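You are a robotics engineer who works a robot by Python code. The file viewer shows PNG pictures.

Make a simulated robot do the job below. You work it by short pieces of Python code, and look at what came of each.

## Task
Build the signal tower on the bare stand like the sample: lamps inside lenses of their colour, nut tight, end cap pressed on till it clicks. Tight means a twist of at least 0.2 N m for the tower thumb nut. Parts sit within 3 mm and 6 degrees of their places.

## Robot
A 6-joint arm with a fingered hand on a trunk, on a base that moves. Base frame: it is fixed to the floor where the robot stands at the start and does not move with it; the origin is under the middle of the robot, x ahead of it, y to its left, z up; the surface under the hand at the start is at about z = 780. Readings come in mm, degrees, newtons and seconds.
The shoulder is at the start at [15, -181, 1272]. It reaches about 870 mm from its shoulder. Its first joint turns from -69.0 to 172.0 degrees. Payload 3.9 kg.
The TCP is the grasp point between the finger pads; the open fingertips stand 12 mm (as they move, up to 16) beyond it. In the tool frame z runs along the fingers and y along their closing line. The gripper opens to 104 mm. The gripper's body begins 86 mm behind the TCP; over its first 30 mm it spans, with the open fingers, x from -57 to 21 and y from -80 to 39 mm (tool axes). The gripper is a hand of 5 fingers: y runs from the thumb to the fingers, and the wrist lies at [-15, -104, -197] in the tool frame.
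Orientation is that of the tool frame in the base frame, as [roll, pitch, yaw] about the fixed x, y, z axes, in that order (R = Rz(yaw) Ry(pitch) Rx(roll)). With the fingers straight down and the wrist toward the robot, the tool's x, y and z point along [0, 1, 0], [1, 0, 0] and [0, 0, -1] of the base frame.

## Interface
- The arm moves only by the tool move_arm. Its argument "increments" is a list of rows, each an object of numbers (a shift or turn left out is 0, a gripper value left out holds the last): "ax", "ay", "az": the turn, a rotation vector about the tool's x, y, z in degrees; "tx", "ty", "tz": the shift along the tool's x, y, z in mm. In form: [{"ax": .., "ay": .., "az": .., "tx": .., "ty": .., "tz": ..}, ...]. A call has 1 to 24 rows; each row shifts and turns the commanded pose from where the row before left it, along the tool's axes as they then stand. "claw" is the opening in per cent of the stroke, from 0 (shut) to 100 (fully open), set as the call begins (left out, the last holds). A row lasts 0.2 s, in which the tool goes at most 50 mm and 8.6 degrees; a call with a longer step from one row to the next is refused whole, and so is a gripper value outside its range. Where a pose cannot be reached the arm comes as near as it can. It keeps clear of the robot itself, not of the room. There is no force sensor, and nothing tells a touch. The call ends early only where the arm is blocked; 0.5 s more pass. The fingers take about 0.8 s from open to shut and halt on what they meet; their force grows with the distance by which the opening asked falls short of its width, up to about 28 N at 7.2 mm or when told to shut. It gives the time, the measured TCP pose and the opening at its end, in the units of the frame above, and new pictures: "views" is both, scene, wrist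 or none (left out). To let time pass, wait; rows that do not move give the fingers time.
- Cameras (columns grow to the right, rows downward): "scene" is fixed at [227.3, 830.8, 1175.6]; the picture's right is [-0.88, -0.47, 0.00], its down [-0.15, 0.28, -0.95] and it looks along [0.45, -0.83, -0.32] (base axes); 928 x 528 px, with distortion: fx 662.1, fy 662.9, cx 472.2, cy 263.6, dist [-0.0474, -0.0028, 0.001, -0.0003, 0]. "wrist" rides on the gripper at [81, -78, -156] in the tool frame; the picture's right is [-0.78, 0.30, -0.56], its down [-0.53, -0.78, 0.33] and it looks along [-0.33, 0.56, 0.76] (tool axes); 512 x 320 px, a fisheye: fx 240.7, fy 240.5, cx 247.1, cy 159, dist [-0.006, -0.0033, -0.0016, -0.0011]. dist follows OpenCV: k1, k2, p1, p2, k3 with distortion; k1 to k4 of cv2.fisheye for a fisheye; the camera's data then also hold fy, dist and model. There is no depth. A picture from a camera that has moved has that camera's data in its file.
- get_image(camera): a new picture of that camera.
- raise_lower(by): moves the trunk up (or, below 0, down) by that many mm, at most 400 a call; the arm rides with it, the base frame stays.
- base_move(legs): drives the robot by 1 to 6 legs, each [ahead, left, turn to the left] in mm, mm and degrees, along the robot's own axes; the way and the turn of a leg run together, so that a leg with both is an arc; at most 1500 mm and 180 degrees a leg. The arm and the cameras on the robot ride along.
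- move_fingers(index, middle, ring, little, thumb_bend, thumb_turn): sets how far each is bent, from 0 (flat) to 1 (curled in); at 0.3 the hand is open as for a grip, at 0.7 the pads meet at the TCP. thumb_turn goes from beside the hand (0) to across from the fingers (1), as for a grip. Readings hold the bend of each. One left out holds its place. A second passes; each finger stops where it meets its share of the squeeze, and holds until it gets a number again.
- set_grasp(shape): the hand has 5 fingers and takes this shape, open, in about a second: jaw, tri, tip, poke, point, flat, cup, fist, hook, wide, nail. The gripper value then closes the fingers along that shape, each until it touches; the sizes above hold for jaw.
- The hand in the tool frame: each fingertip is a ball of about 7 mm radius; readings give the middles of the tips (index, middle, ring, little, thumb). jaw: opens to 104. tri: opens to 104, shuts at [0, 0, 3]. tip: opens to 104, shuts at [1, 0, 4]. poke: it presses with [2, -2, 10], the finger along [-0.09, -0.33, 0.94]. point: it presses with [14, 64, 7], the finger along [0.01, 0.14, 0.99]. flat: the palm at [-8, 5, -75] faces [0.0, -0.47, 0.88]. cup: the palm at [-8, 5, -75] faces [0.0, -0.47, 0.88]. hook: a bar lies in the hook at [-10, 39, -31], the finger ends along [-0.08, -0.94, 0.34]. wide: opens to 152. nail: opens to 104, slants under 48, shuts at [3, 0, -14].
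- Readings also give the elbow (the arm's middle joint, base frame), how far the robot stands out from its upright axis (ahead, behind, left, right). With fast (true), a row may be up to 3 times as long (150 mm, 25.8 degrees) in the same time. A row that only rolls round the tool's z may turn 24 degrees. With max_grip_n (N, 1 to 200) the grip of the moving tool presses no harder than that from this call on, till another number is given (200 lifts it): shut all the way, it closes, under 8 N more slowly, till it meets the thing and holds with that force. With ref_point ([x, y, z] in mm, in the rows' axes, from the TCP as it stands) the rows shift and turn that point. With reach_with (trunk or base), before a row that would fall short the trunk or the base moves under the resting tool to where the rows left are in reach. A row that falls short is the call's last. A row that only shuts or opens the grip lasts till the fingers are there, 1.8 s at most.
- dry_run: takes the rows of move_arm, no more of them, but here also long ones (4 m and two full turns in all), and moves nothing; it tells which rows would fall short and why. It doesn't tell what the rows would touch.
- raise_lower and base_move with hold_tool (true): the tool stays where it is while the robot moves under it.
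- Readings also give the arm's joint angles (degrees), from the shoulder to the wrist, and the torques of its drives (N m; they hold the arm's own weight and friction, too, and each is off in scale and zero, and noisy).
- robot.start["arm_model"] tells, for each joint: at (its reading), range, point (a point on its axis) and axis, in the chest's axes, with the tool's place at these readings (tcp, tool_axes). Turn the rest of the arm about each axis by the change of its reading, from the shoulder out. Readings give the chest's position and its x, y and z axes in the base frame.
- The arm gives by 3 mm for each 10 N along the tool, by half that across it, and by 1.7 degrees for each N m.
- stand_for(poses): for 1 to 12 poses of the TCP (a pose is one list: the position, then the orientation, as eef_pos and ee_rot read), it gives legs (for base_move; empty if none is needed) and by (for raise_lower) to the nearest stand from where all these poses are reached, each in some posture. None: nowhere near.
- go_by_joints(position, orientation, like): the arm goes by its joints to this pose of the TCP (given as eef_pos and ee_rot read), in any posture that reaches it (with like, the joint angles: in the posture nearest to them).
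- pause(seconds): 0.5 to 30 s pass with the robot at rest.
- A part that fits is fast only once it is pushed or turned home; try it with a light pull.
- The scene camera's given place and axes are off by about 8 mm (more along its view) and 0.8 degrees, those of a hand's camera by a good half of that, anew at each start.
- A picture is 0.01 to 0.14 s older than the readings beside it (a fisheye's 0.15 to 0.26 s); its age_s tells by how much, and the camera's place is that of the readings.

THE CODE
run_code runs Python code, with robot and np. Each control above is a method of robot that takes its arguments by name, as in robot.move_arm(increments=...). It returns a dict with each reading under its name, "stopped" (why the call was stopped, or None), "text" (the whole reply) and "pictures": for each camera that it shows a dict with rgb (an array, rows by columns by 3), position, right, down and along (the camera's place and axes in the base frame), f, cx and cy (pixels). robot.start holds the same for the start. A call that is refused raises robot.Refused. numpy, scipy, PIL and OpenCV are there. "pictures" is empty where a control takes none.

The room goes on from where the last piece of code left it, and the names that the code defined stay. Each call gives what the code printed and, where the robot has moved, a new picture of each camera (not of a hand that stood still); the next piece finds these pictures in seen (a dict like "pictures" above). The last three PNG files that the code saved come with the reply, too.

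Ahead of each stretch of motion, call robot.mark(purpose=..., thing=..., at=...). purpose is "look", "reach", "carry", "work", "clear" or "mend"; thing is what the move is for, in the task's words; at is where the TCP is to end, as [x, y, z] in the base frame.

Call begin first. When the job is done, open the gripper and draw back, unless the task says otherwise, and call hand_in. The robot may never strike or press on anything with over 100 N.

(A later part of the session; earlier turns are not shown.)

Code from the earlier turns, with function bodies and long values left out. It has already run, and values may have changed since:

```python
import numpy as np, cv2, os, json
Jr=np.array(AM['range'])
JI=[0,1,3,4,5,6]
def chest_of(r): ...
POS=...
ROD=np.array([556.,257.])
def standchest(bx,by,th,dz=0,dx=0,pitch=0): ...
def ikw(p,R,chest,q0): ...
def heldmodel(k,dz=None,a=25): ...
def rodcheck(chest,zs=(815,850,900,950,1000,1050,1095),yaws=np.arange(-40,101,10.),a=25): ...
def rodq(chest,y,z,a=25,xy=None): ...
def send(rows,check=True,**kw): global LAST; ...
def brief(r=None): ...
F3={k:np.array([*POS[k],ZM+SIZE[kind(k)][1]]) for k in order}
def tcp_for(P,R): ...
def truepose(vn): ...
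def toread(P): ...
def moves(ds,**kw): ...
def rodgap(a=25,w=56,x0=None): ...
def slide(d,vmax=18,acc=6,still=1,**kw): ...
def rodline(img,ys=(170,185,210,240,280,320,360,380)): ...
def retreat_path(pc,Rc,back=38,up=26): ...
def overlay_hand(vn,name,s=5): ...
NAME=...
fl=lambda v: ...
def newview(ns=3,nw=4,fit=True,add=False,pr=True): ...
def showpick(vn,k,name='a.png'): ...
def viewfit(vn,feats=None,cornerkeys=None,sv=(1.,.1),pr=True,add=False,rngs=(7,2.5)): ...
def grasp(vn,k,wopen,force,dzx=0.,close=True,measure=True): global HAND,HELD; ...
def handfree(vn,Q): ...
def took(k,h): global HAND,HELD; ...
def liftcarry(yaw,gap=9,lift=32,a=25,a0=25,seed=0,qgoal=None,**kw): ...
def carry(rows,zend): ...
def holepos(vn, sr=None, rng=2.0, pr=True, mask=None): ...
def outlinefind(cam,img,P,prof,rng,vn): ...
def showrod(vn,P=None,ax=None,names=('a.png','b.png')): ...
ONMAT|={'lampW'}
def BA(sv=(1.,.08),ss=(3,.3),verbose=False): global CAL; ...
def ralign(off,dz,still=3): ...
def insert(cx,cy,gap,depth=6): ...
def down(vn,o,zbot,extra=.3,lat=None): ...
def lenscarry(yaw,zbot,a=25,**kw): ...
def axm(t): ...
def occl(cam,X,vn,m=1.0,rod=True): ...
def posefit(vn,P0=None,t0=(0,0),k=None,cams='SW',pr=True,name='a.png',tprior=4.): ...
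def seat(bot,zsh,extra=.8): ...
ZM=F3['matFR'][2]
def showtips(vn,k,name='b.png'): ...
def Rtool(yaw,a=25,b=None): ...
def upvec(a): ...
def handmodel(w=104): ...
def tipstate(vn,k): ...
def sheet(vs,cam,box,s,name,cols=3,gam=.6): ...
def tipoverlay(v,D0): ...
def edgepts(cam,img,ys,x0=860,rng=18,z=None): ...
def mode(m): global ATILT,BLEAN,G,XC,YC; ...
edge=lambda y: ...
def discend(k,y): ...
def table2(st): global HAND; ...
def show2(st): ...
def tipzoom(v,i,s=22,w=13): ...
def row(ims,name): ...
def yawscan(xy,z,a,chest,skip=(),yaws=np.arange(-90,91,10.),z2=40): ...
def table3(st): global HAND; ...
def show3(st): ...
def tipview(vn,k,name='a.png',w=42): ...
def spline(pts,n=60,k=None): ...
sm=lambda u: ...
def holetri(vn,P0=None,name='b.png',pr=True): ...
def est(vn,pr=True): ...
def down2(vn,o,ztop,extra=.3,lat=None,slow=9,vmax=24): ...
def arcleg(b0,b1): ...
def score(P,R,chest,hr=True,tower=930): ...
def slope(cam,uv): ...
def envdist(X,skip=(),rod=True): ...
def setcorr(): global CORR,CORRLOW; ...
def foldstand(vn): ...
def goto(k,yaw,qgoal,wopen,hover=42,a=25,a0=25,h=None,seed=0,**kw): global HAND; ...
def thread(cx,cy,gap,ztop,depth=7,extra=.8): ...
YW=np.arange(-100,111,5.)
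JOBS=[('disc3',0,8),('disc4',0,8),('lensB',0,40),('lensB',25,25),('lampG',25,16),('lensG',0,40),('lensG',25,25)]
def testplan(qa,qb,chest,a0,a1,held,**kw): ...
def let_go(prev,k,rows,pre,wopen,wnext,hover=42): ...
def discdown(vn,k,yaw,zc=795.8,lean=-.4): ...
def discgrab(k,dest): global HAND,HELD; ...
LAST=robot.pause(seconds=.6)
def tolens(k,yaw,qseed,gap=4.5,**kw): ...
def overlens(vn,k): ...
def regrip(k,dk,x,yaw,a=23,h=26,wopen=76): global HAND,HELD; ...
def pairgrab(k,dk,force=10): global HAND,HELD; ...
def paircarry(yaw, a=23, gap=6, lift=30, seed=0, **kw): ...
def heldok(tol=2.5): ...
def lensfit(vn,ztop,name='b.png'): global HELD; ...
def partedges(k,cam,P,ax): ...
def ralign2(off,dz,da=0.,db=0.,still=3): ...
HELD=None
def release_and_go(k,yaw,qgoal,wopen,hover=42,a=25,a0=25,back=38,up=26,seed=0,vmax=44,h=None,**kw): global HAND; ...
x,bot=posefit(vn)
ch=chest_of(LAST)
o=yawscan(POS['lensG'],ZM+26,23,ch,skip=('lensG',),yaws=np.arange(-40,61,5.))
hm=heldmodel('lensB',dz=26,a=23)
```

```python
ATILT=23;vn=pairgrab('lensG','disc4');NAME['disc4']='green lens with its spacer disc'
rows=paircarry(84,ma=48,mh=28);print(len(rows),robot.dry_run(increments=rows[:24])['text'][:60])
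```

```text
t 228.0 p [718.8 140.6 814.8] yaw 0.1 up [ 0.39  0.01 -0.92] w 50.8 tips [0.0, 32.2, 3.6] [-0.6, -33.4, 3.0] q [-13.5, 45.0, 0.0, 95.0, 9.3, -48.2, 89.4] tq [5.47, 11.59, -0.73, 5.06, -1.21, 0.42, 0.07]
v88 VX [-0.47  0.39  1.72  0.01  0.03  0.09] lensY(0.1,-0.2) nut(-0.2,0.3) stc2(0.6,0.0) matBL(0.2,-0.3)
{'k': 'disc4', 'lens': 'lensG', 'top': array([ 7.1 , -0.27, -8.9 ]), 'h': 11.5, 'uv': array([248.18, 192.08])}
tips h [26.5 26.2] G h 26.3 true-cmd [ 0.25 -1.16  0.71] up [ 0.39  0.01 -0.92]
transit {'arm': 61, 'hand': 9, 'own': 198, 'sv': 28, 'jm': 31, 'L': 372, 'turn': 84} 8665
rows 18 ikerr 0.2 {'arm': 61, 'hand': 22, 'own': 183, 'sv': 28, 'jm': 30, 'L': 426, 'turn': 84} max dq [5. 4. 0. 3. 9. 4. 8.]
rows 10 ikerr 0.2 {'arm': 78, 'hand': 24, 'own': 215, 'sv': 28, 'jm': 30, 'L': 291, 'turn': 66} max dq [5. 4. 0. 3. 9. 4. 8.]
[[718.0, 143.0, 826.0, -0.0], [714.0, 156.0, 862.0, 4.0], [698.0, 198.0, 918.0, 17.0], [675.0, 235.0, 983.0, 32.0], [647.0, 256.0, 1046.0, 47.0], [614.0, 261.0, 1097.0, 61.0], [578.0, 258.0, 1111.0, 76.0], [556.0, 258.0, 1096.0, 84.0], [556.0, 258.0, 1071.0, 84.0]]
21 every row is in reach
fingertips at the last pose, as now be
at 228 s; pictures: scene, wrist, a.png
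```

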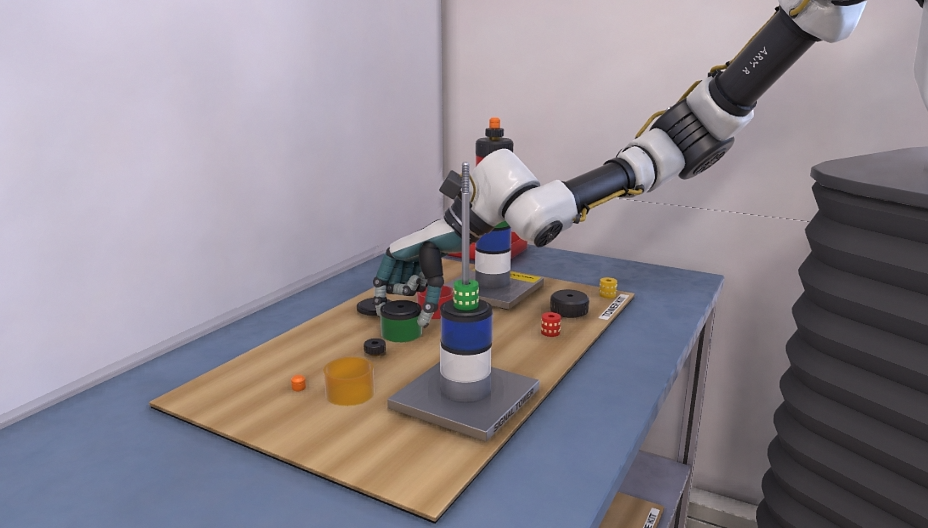

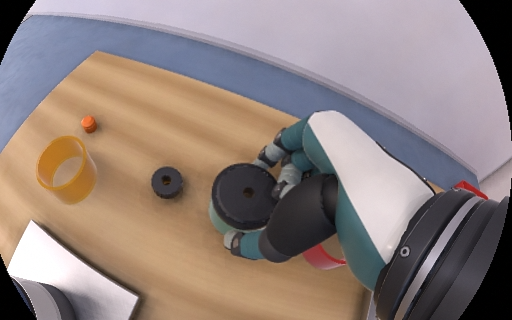

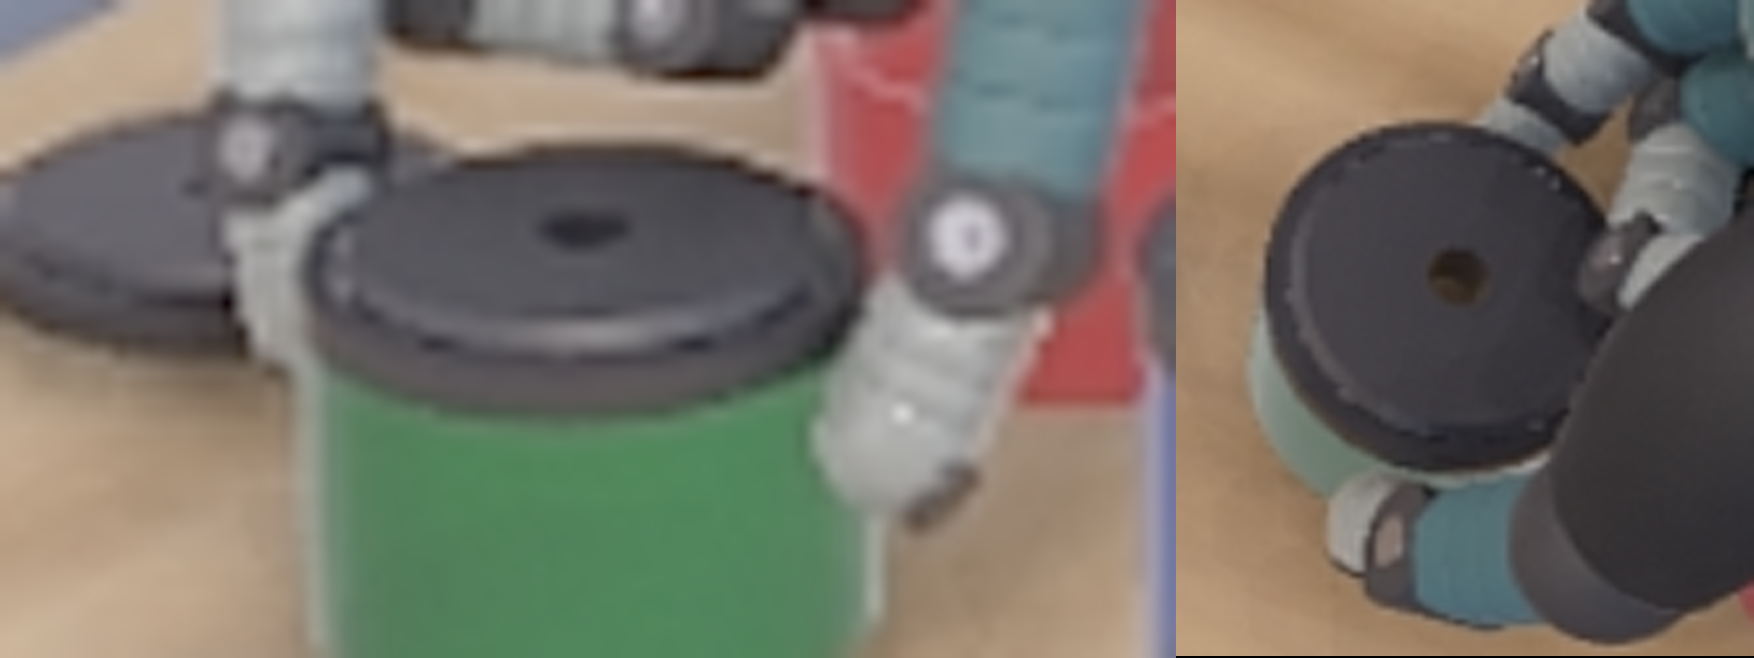

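```python
robot.mark(purpose='carry',thing=NAME['disc4'],at=fl([*ROD,926]))
send(rows,check=False);brief();vn=newview(4,4);heldok();Q=est(vn);o=Q-F3['rodtop'];print('OFFSET',o[:2],'gap %.1f'%(o[2]-HELD['h']));showrod(vn,Q)
```

```text
t 232.3 p [ 556.5  259.5 1060.7] yaw 83.9 up [ 0.39  0.01 -0.92] w 49.2 tips [0.2, 30.8, 4.1] [0.1, -32.9, 2.8] q [16.4, 63.8, 0.0, 113.6, 89.8, -75.1, 10.4] tq [9.95, 13.1, -0.83, 2.85, -0.36, 0.68, 0.13]
v89 VX [-0.39 -0.23 -0.17 -0.02  0.03  0.01] nut(0.0,-0.0) stc1(0.0,0.1) stc3(0.1,-0.1) stc4(0.0,-0.1)
in hand [-0.21 -0.65] 19.189069495457176 49.2
v89 hole-rod [-0.61  0.79 17.41] res [-0.05  0.01 -0.06 -0.02] uv [247.97 191.43] [465.61 144.78] tool [  8.18  -0.68 -10.28]
OFFSET [-0.61  0.79] gap 5.9
at 232 s; pictures: scene, wrist, b.png, a.png
```

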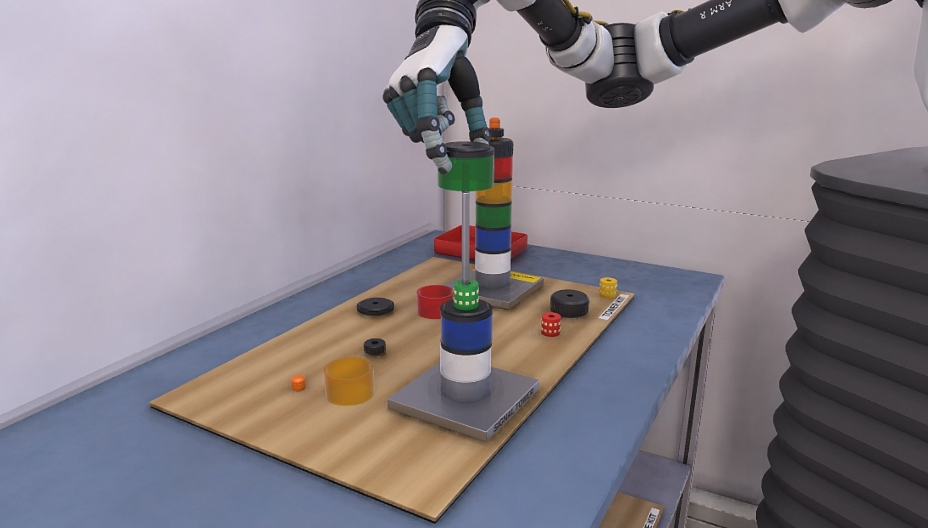

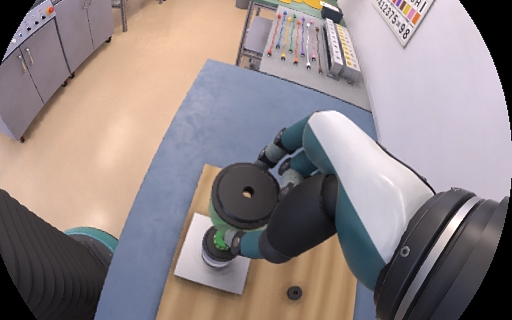

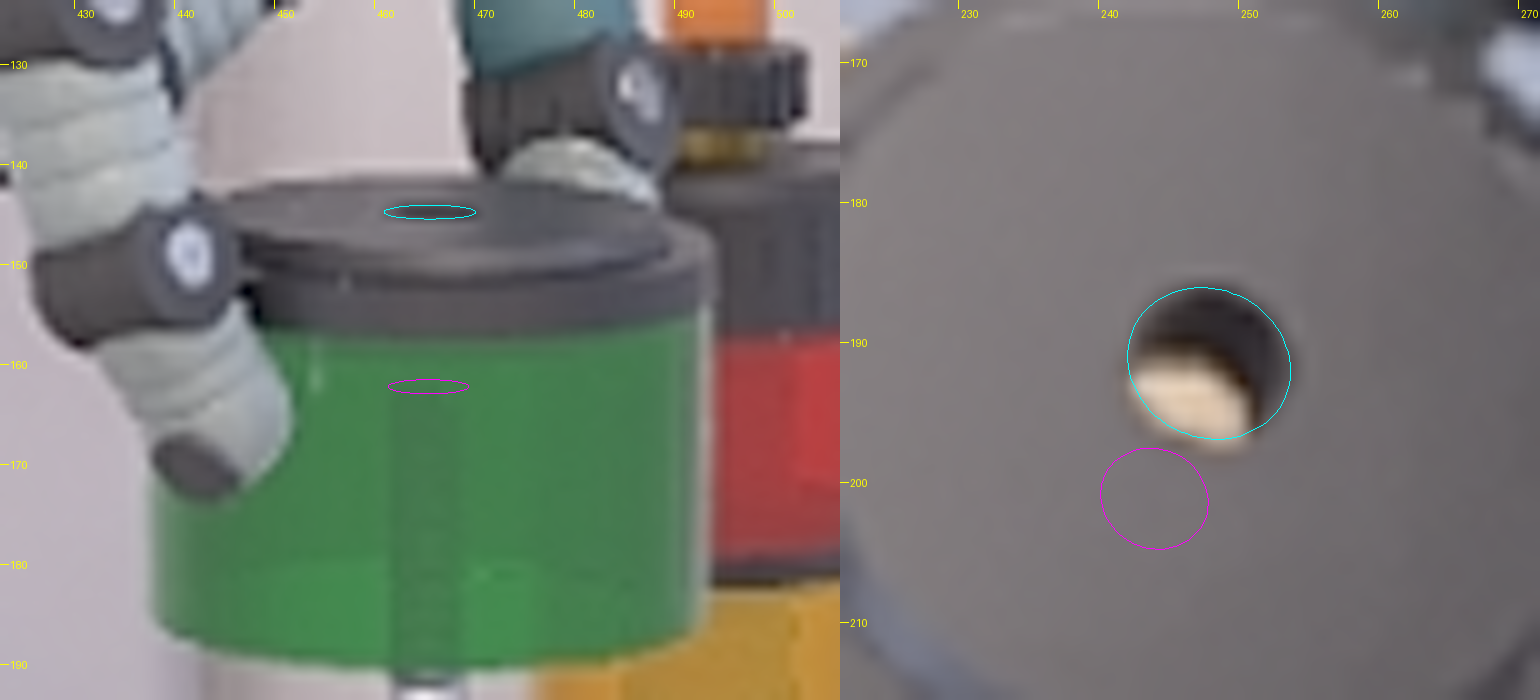

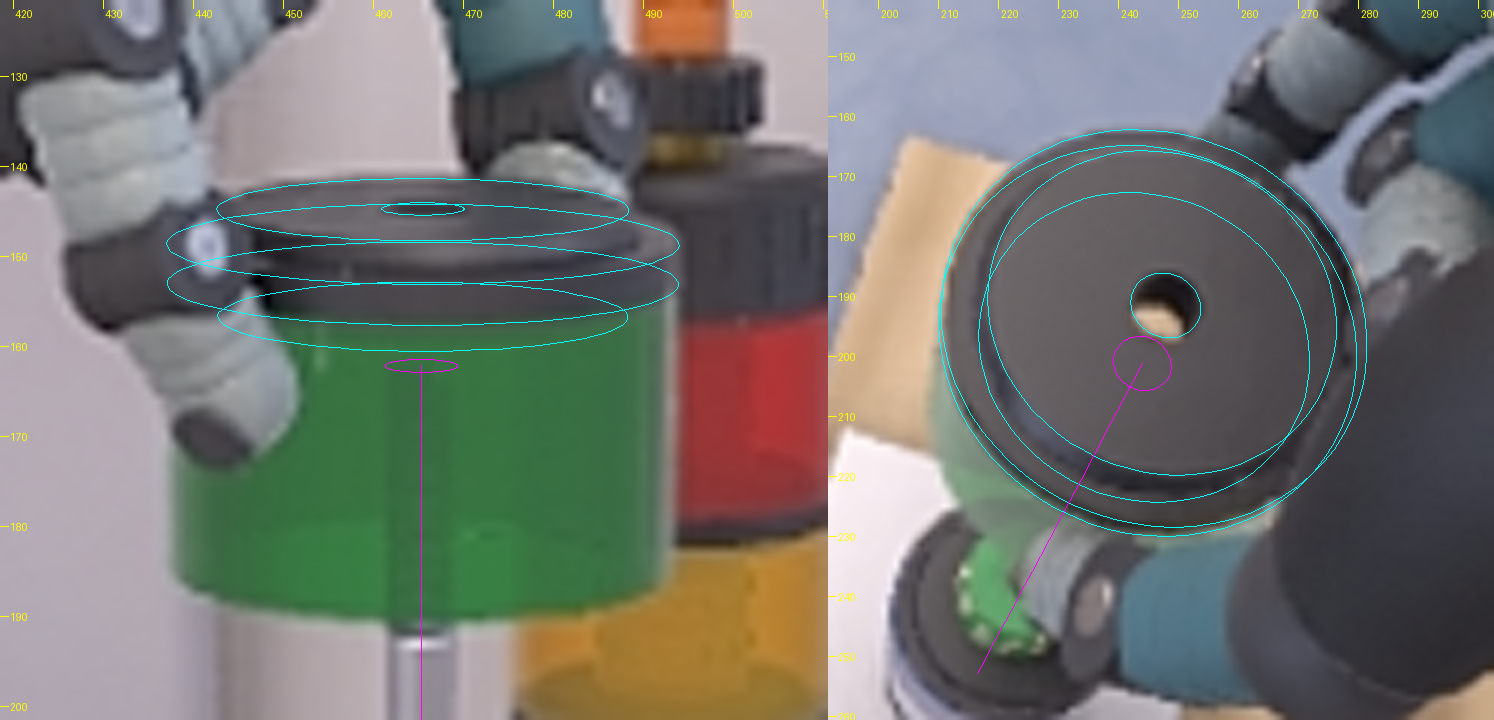

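```python
HELD['top']=truepose(vn)[1].T@(Q-truepose(vn)[0]);HELD['uv']=np.array([247.97,191.43])
vn,o=ralign([-.4,.55],-3.4)
```

```text
v90 VX [-0.28 -0.49 -0.09 -0.03  0.03 -0.04] nut(0.1,-0.3) stc1(-0.0,0.2) stc3(-0.1,0.1) stc4(0.1,0.0)
v90 hole-rod [-0.38 -0.14 15.06] res [-0.03  0.01 -0.04 -0.01] uv [248.02 191.24] [465.85 147.04] tool [  8.28  -0.63 -10.5 ]
OFFSET [-0.38 -0.14] gap 3.6 cmd-true [-0.25 -0.87  0.5 ]
at 233 s; pictures: scene, wrist, b.png, a.png
```

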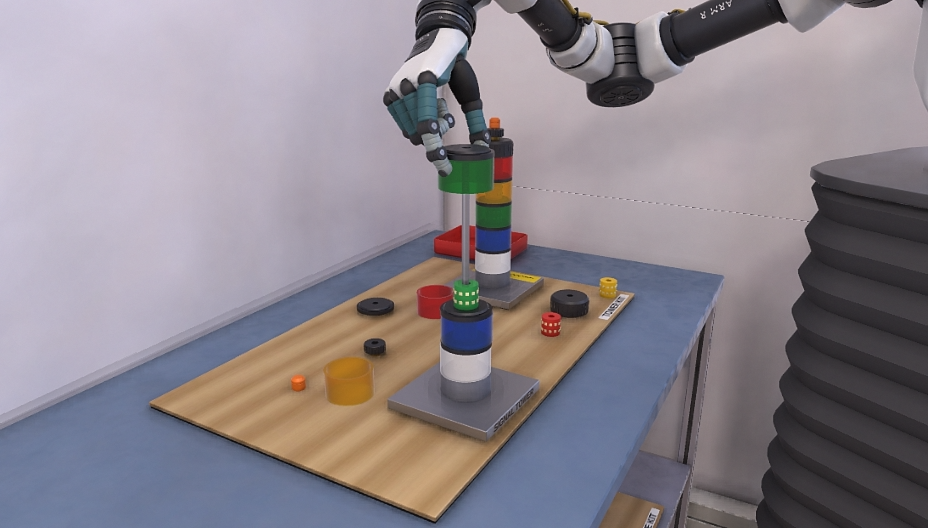

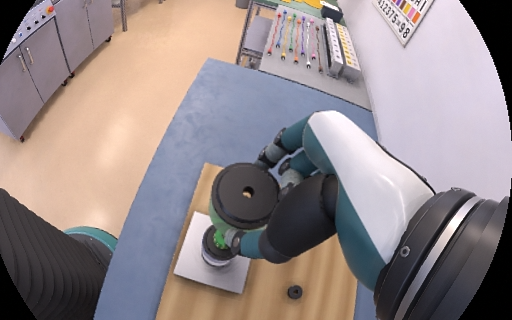

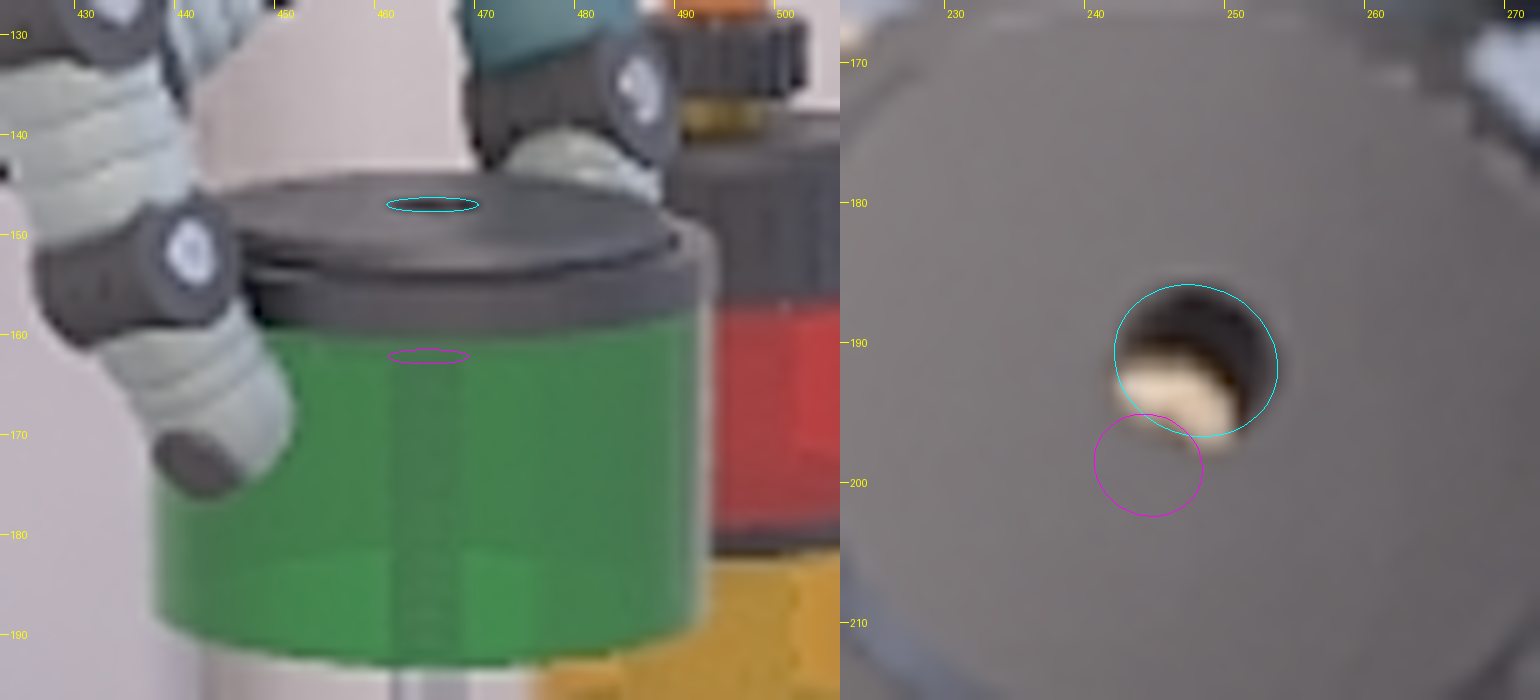

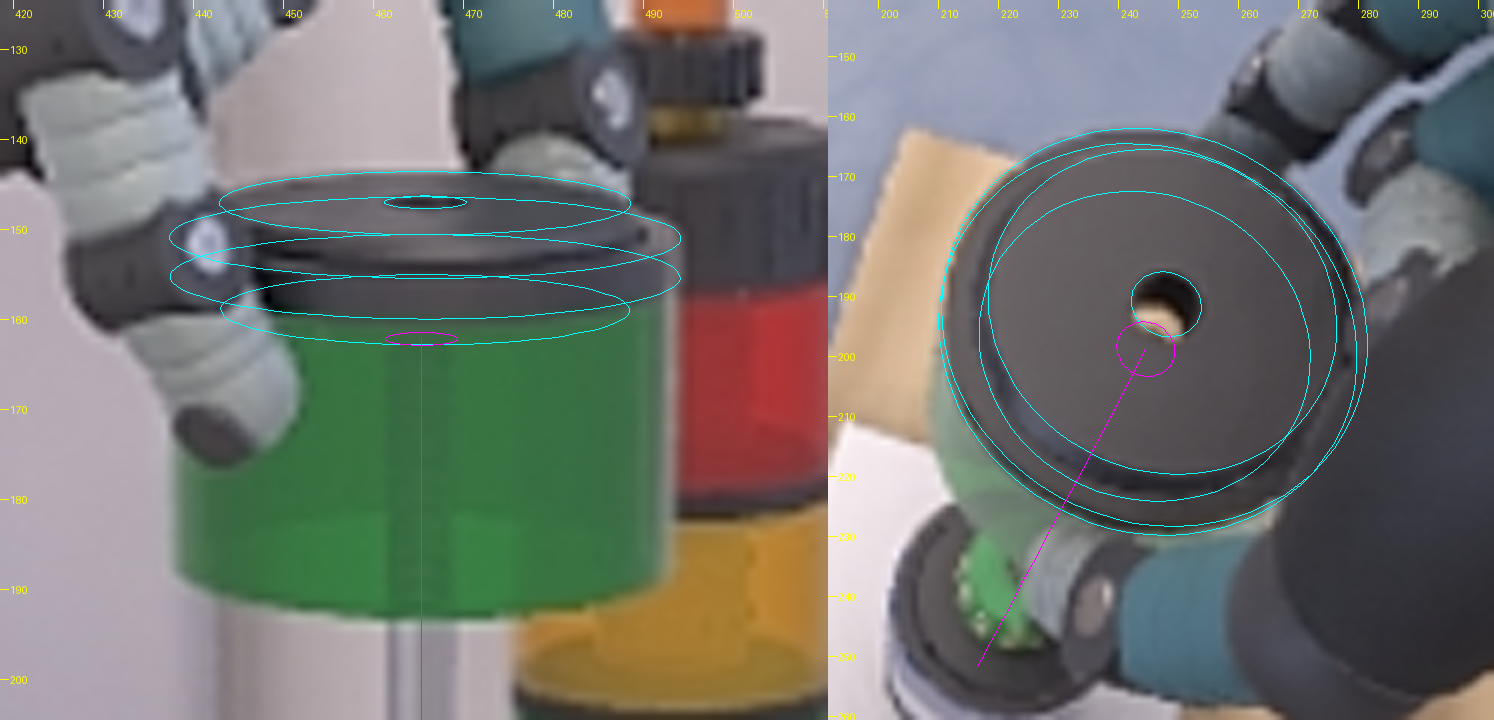

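```python
vn,o,cm=insert(.25,.1,3.6,depth=9);p,R=truepose(vn);print('shift in hand',R.T@(F3['rodtop']+o-p)-HELD['top'])
```

```text
v91 VX [-0.66 -0.33 -0.27 -0.02  0.05  0.02] nut(0.0,0.1) stc1(0.2,0.0) stc4(-0.0,-0.3)
v91 hole-rod [-0.27  1.59  2.16] res [-0.47  0.13 -0.6  -0.19] uv [248.07 190.94] [465.46 160.5 ] tool [ 7.97  0.09 -9.14]
OFFSET [-0.27  1.59] gap -9.3 hand sank 11.5 cmd-true [-0.23 -1.75 -0.47]
t 234.7 p [ 557.   257.7 1045. ] yaw 83.9 up [ 0.39  0.01 -0.92] w 49.2 tips [0.2, 30.8, 4.1] [0.1, -32.9, 2.8] q [14.5, 63.0, 0.0, 113.2, 88.7, -73.9, 9.1] tq [9.37, 12.22, -1.0, 3.06, -0.4, 0.66, 0.09]
shift in hand [-0.21  0.77  1.14]
at 235 s; pictures: scene, wrist, b.png, a.png
```

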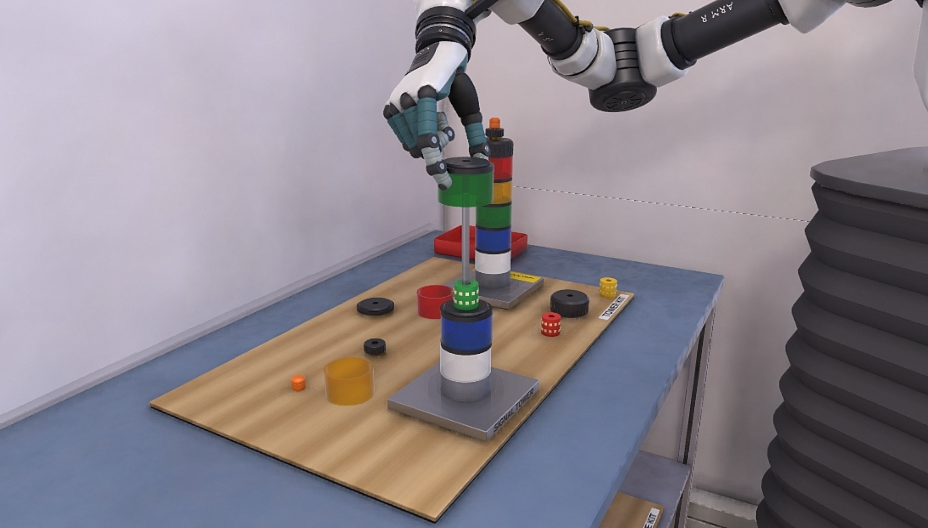

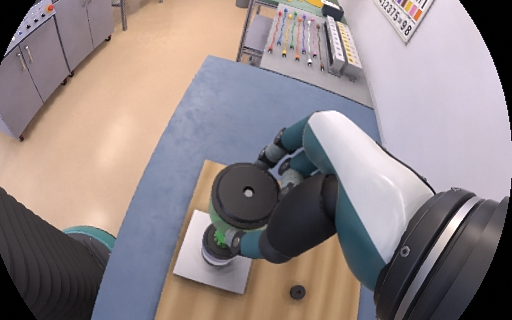

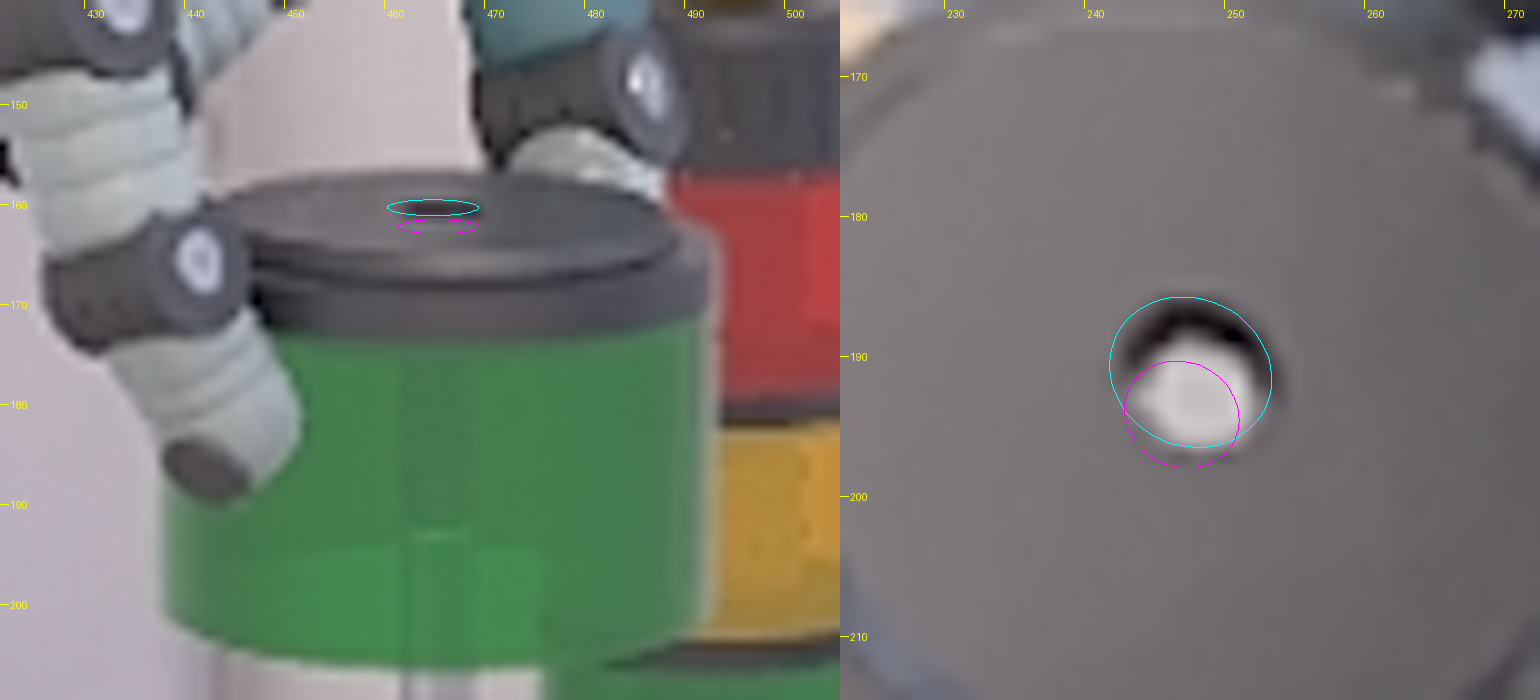

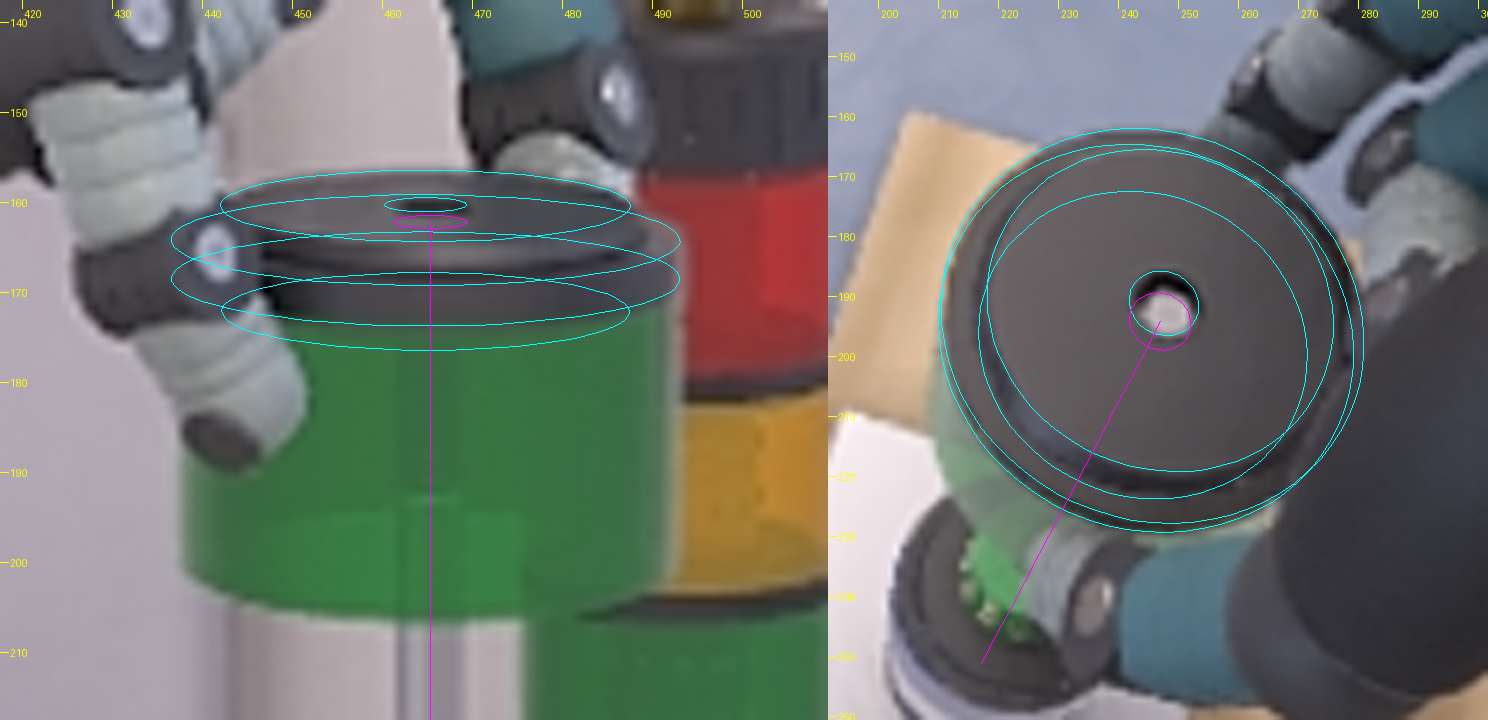

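```python
vn=down2(vn,o,946.6,extra=0,lat=np.array([0.,-.3]),slow=3);PAIR=True;x,bot=lensfit(vn,0)
```

```text
rows 9 ikerr 0.2 {'arm': 67, 'hand': 122, 'own': 206, 'sv': 42, 'jm': 31, 'L': 104, 'turn': 0} max dq [1. 2. 0. 1. 2. 1. 2.]
t 237.2 p [556.6 258.3 934.4] yaw 83.9 up [ 0.39  0.01 -0.92] w 49.2 tips [0.2, 30.8, 4.1] [-0.9, -33.5, 3.0] q [7.5, 50.8, 0.0, 106.8, 78.4, -71.3, -1.4] tq [9.29, 11.45, -0.81, 5.06, -0.29, 0.6, 0.05]
v92 VX [ 0.07 -0.06 -0.62 -0.01  0.01  0.03] nut(0.1,-0.0) stc1(-0.2,0.3) stc4(-0.1,-0.3) matFL(0.1,0.0)
top of part by hand [ -1.39   0.76 947.9 ] should be 946.6 cmd-true [ 1.1  -1.91 -0.64] rod [np.float64(-0.5), np.float64(0.6), np.float64(-0.1)]
v92 top-rod [-0.81  0.75] z 940.2 bottom-rod [-0.13  0.81] z 907.2 tilt [ 0.1  -1.19] tool [ 4.62 -0.69 -3.4 ] score 23.47
at 237 s; pictures: scene, wrist, a.png, b.png
```

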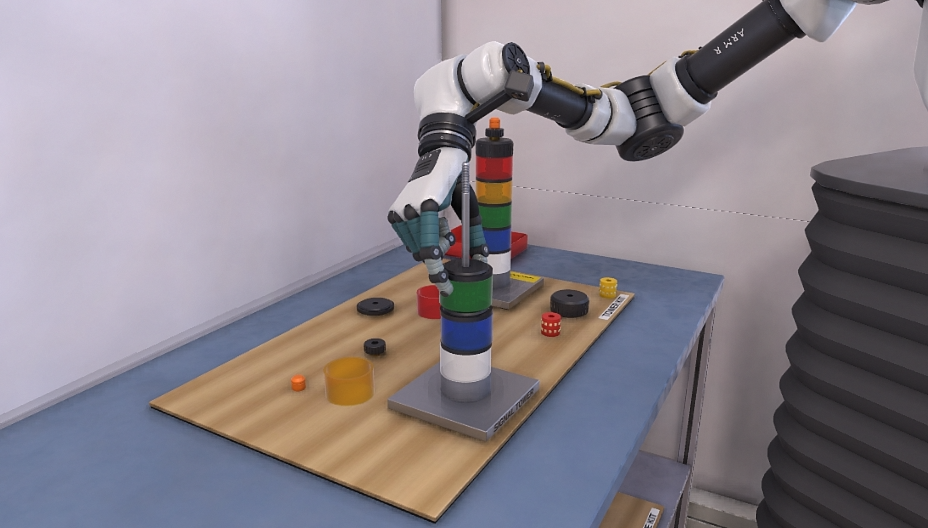

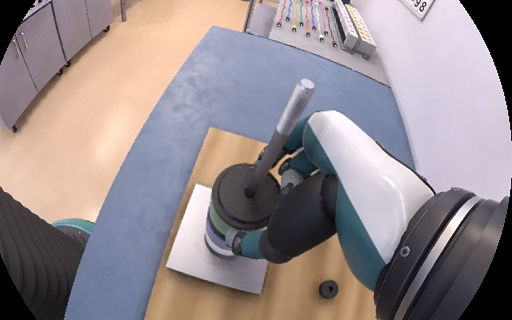

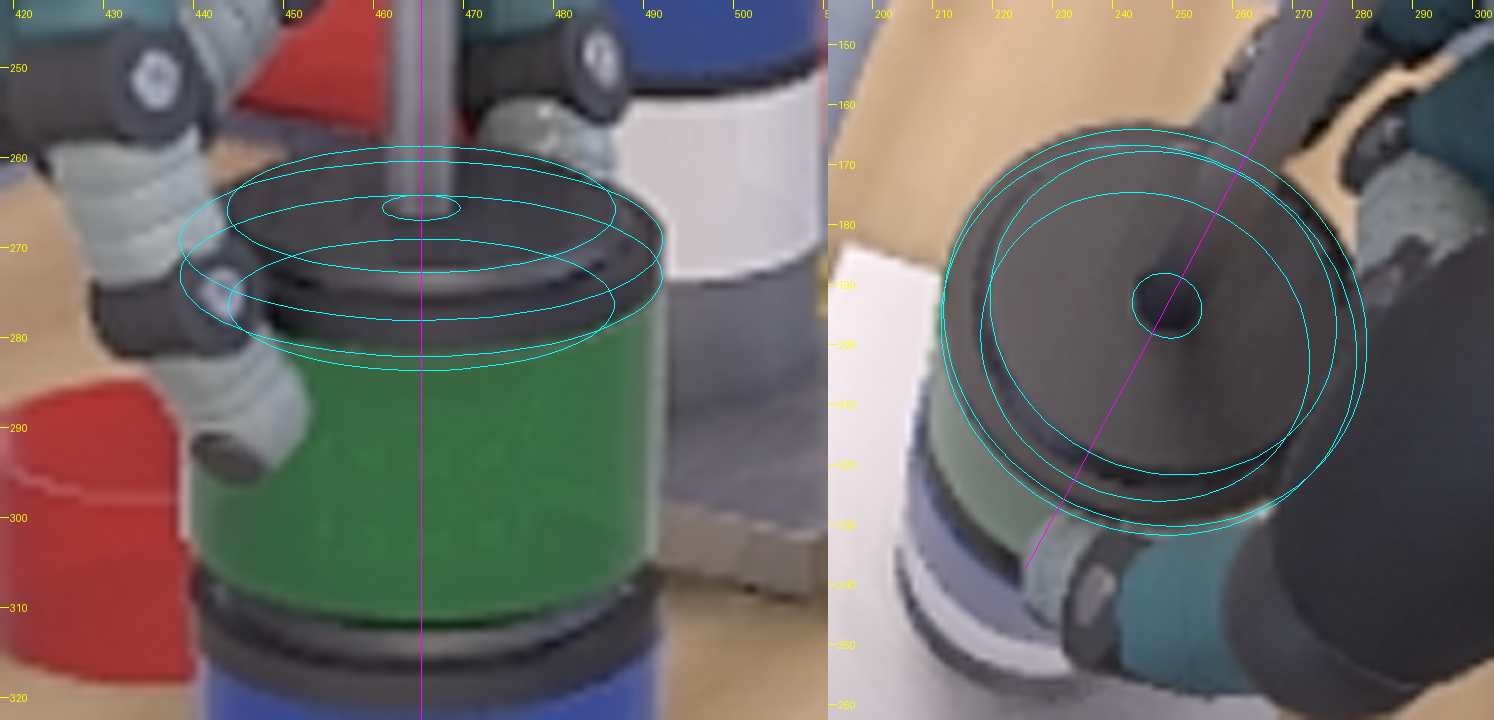

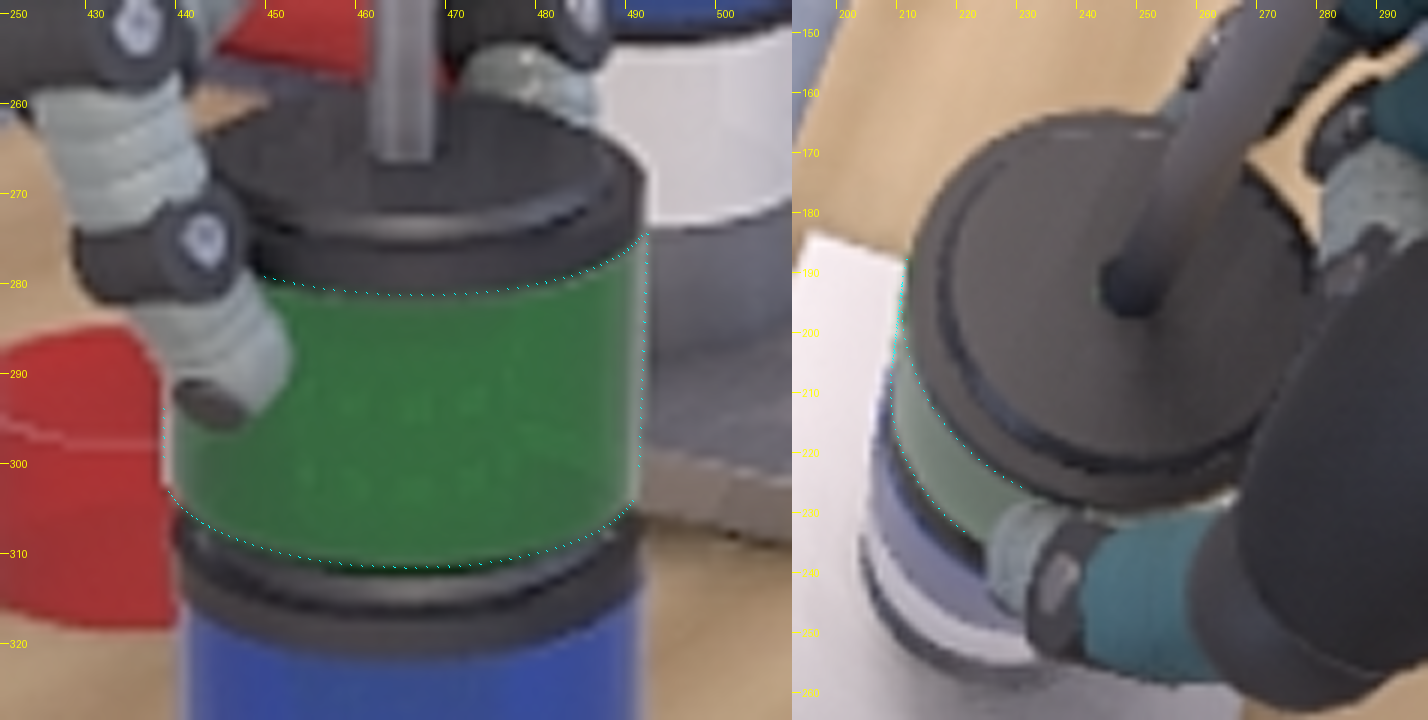

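```python
cm=moves([[.1,-.35,-.8],[0,-.1,-1.9],[0,0,-2.2],[0,0,-2.0],[0,0,-1.3],[0,0,0],[0,0,0]]);brief();vn=newview(4,4);x,bot=lensfit(vn,0)
```

```text
t 238.7 p [557.4 257.3 927.2] yaw 84.0 up [ 0.39  0.01 -0.92] w 49.2 tips [0.2, 30.8, 4.1] [-0.9, -33.5, 3.0] q [7.3, 50.0, 0.0, 105.8, 77.9, -71.2, -2.5] tq [9.59, 11.38, -0.92, 4.86, -0.3, 0.53, 0.03]
v93 VX [-1.7   1.12  0.58  0.08  0.06  0.03] nut(0.0,-0.0) stc1(-0.1,0.3) stc4(0.1,-0.1) matFL(0.1,0.3)
v93 top-rod [0.64 0.52] z 932.2 bottom-rod [0.44 0.44] z 899.2 tilt [-0.15  0.35] tool [ 4.7  -0.54 -3.73] score 22.57
at 239 s; pictures: scene, wrist, b.png
```

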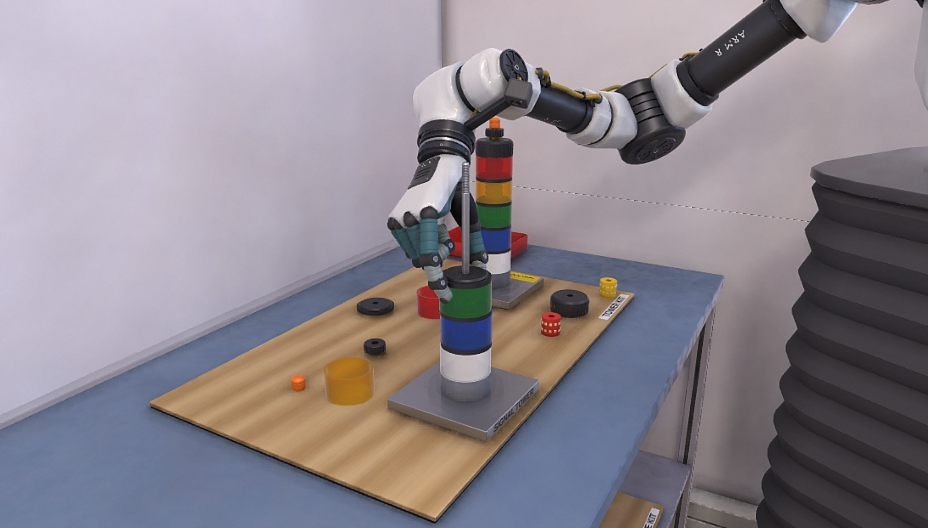

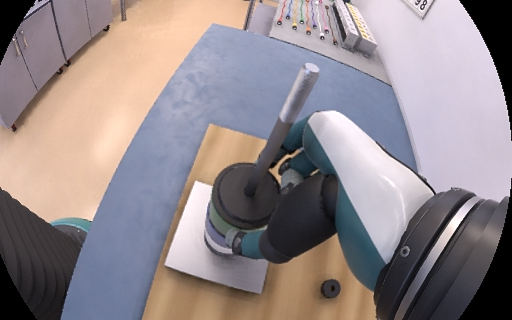

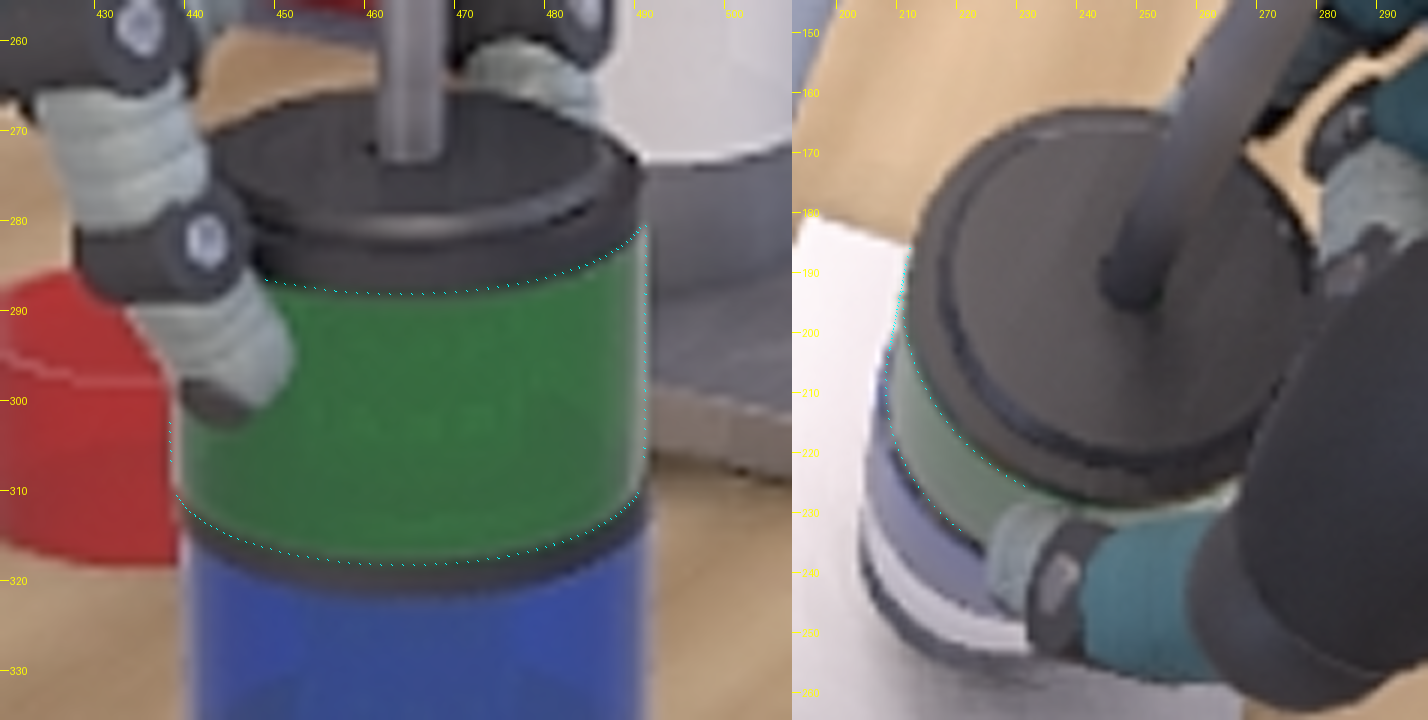

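```python
print(JOBS,YW,Jr,JI)
print(LAST['robot x, y, heading'],chest_of(LAST),standchest(*LAST['robot x, y, heading']))
```

```text
[('disc3', 0, 8), ('disc4', 0, 8), ('lensB', 0, 40), ('lensB', 25, 25), ('lampG', 25, 16), ('lensG', 0, 40), ('lensG', 25, 25)] [-100.  -95.  -90.  -85.  -80.  -75.  -70.  -65.  -60.  -55.  -50.  -45.  -40.  -35.  -30.  -25.  -20.  -15.  -10.   -5.    0.    5.   10.   15.   20.   25.
   30.   35.   40.   45.   50.   55.   60.   65.   70.   75.   80.   85.   90.   95.  100.  105.  110.] [[ -66.  170.]
 [ -23.  147.]
 [   0.    0.]
 [   2.  144.]
 [-164.  164.]
 [-115.  115.]
 [-172.  172.]] [0, 1, 3, 4, 5, 6]
[55.9, 17.3, 61.8] (array([  52.6,   -4.4, 1271.5]), array([[ 0.47, -0.88,  0.01],
       [ 0.88,  0.47,  0.02],
       [-0.02,  0.  ,  1.  ]])) (array([  45.33,   -8.12, 1272.3 ]), array([[ 0.47, -0.88,  0.01],
       [ 0.88,  0.47,  0.02],
       [-0.02,  0.  ,  1.  ]]))
at 239 s; pictures: none, as the robot has not moved
```

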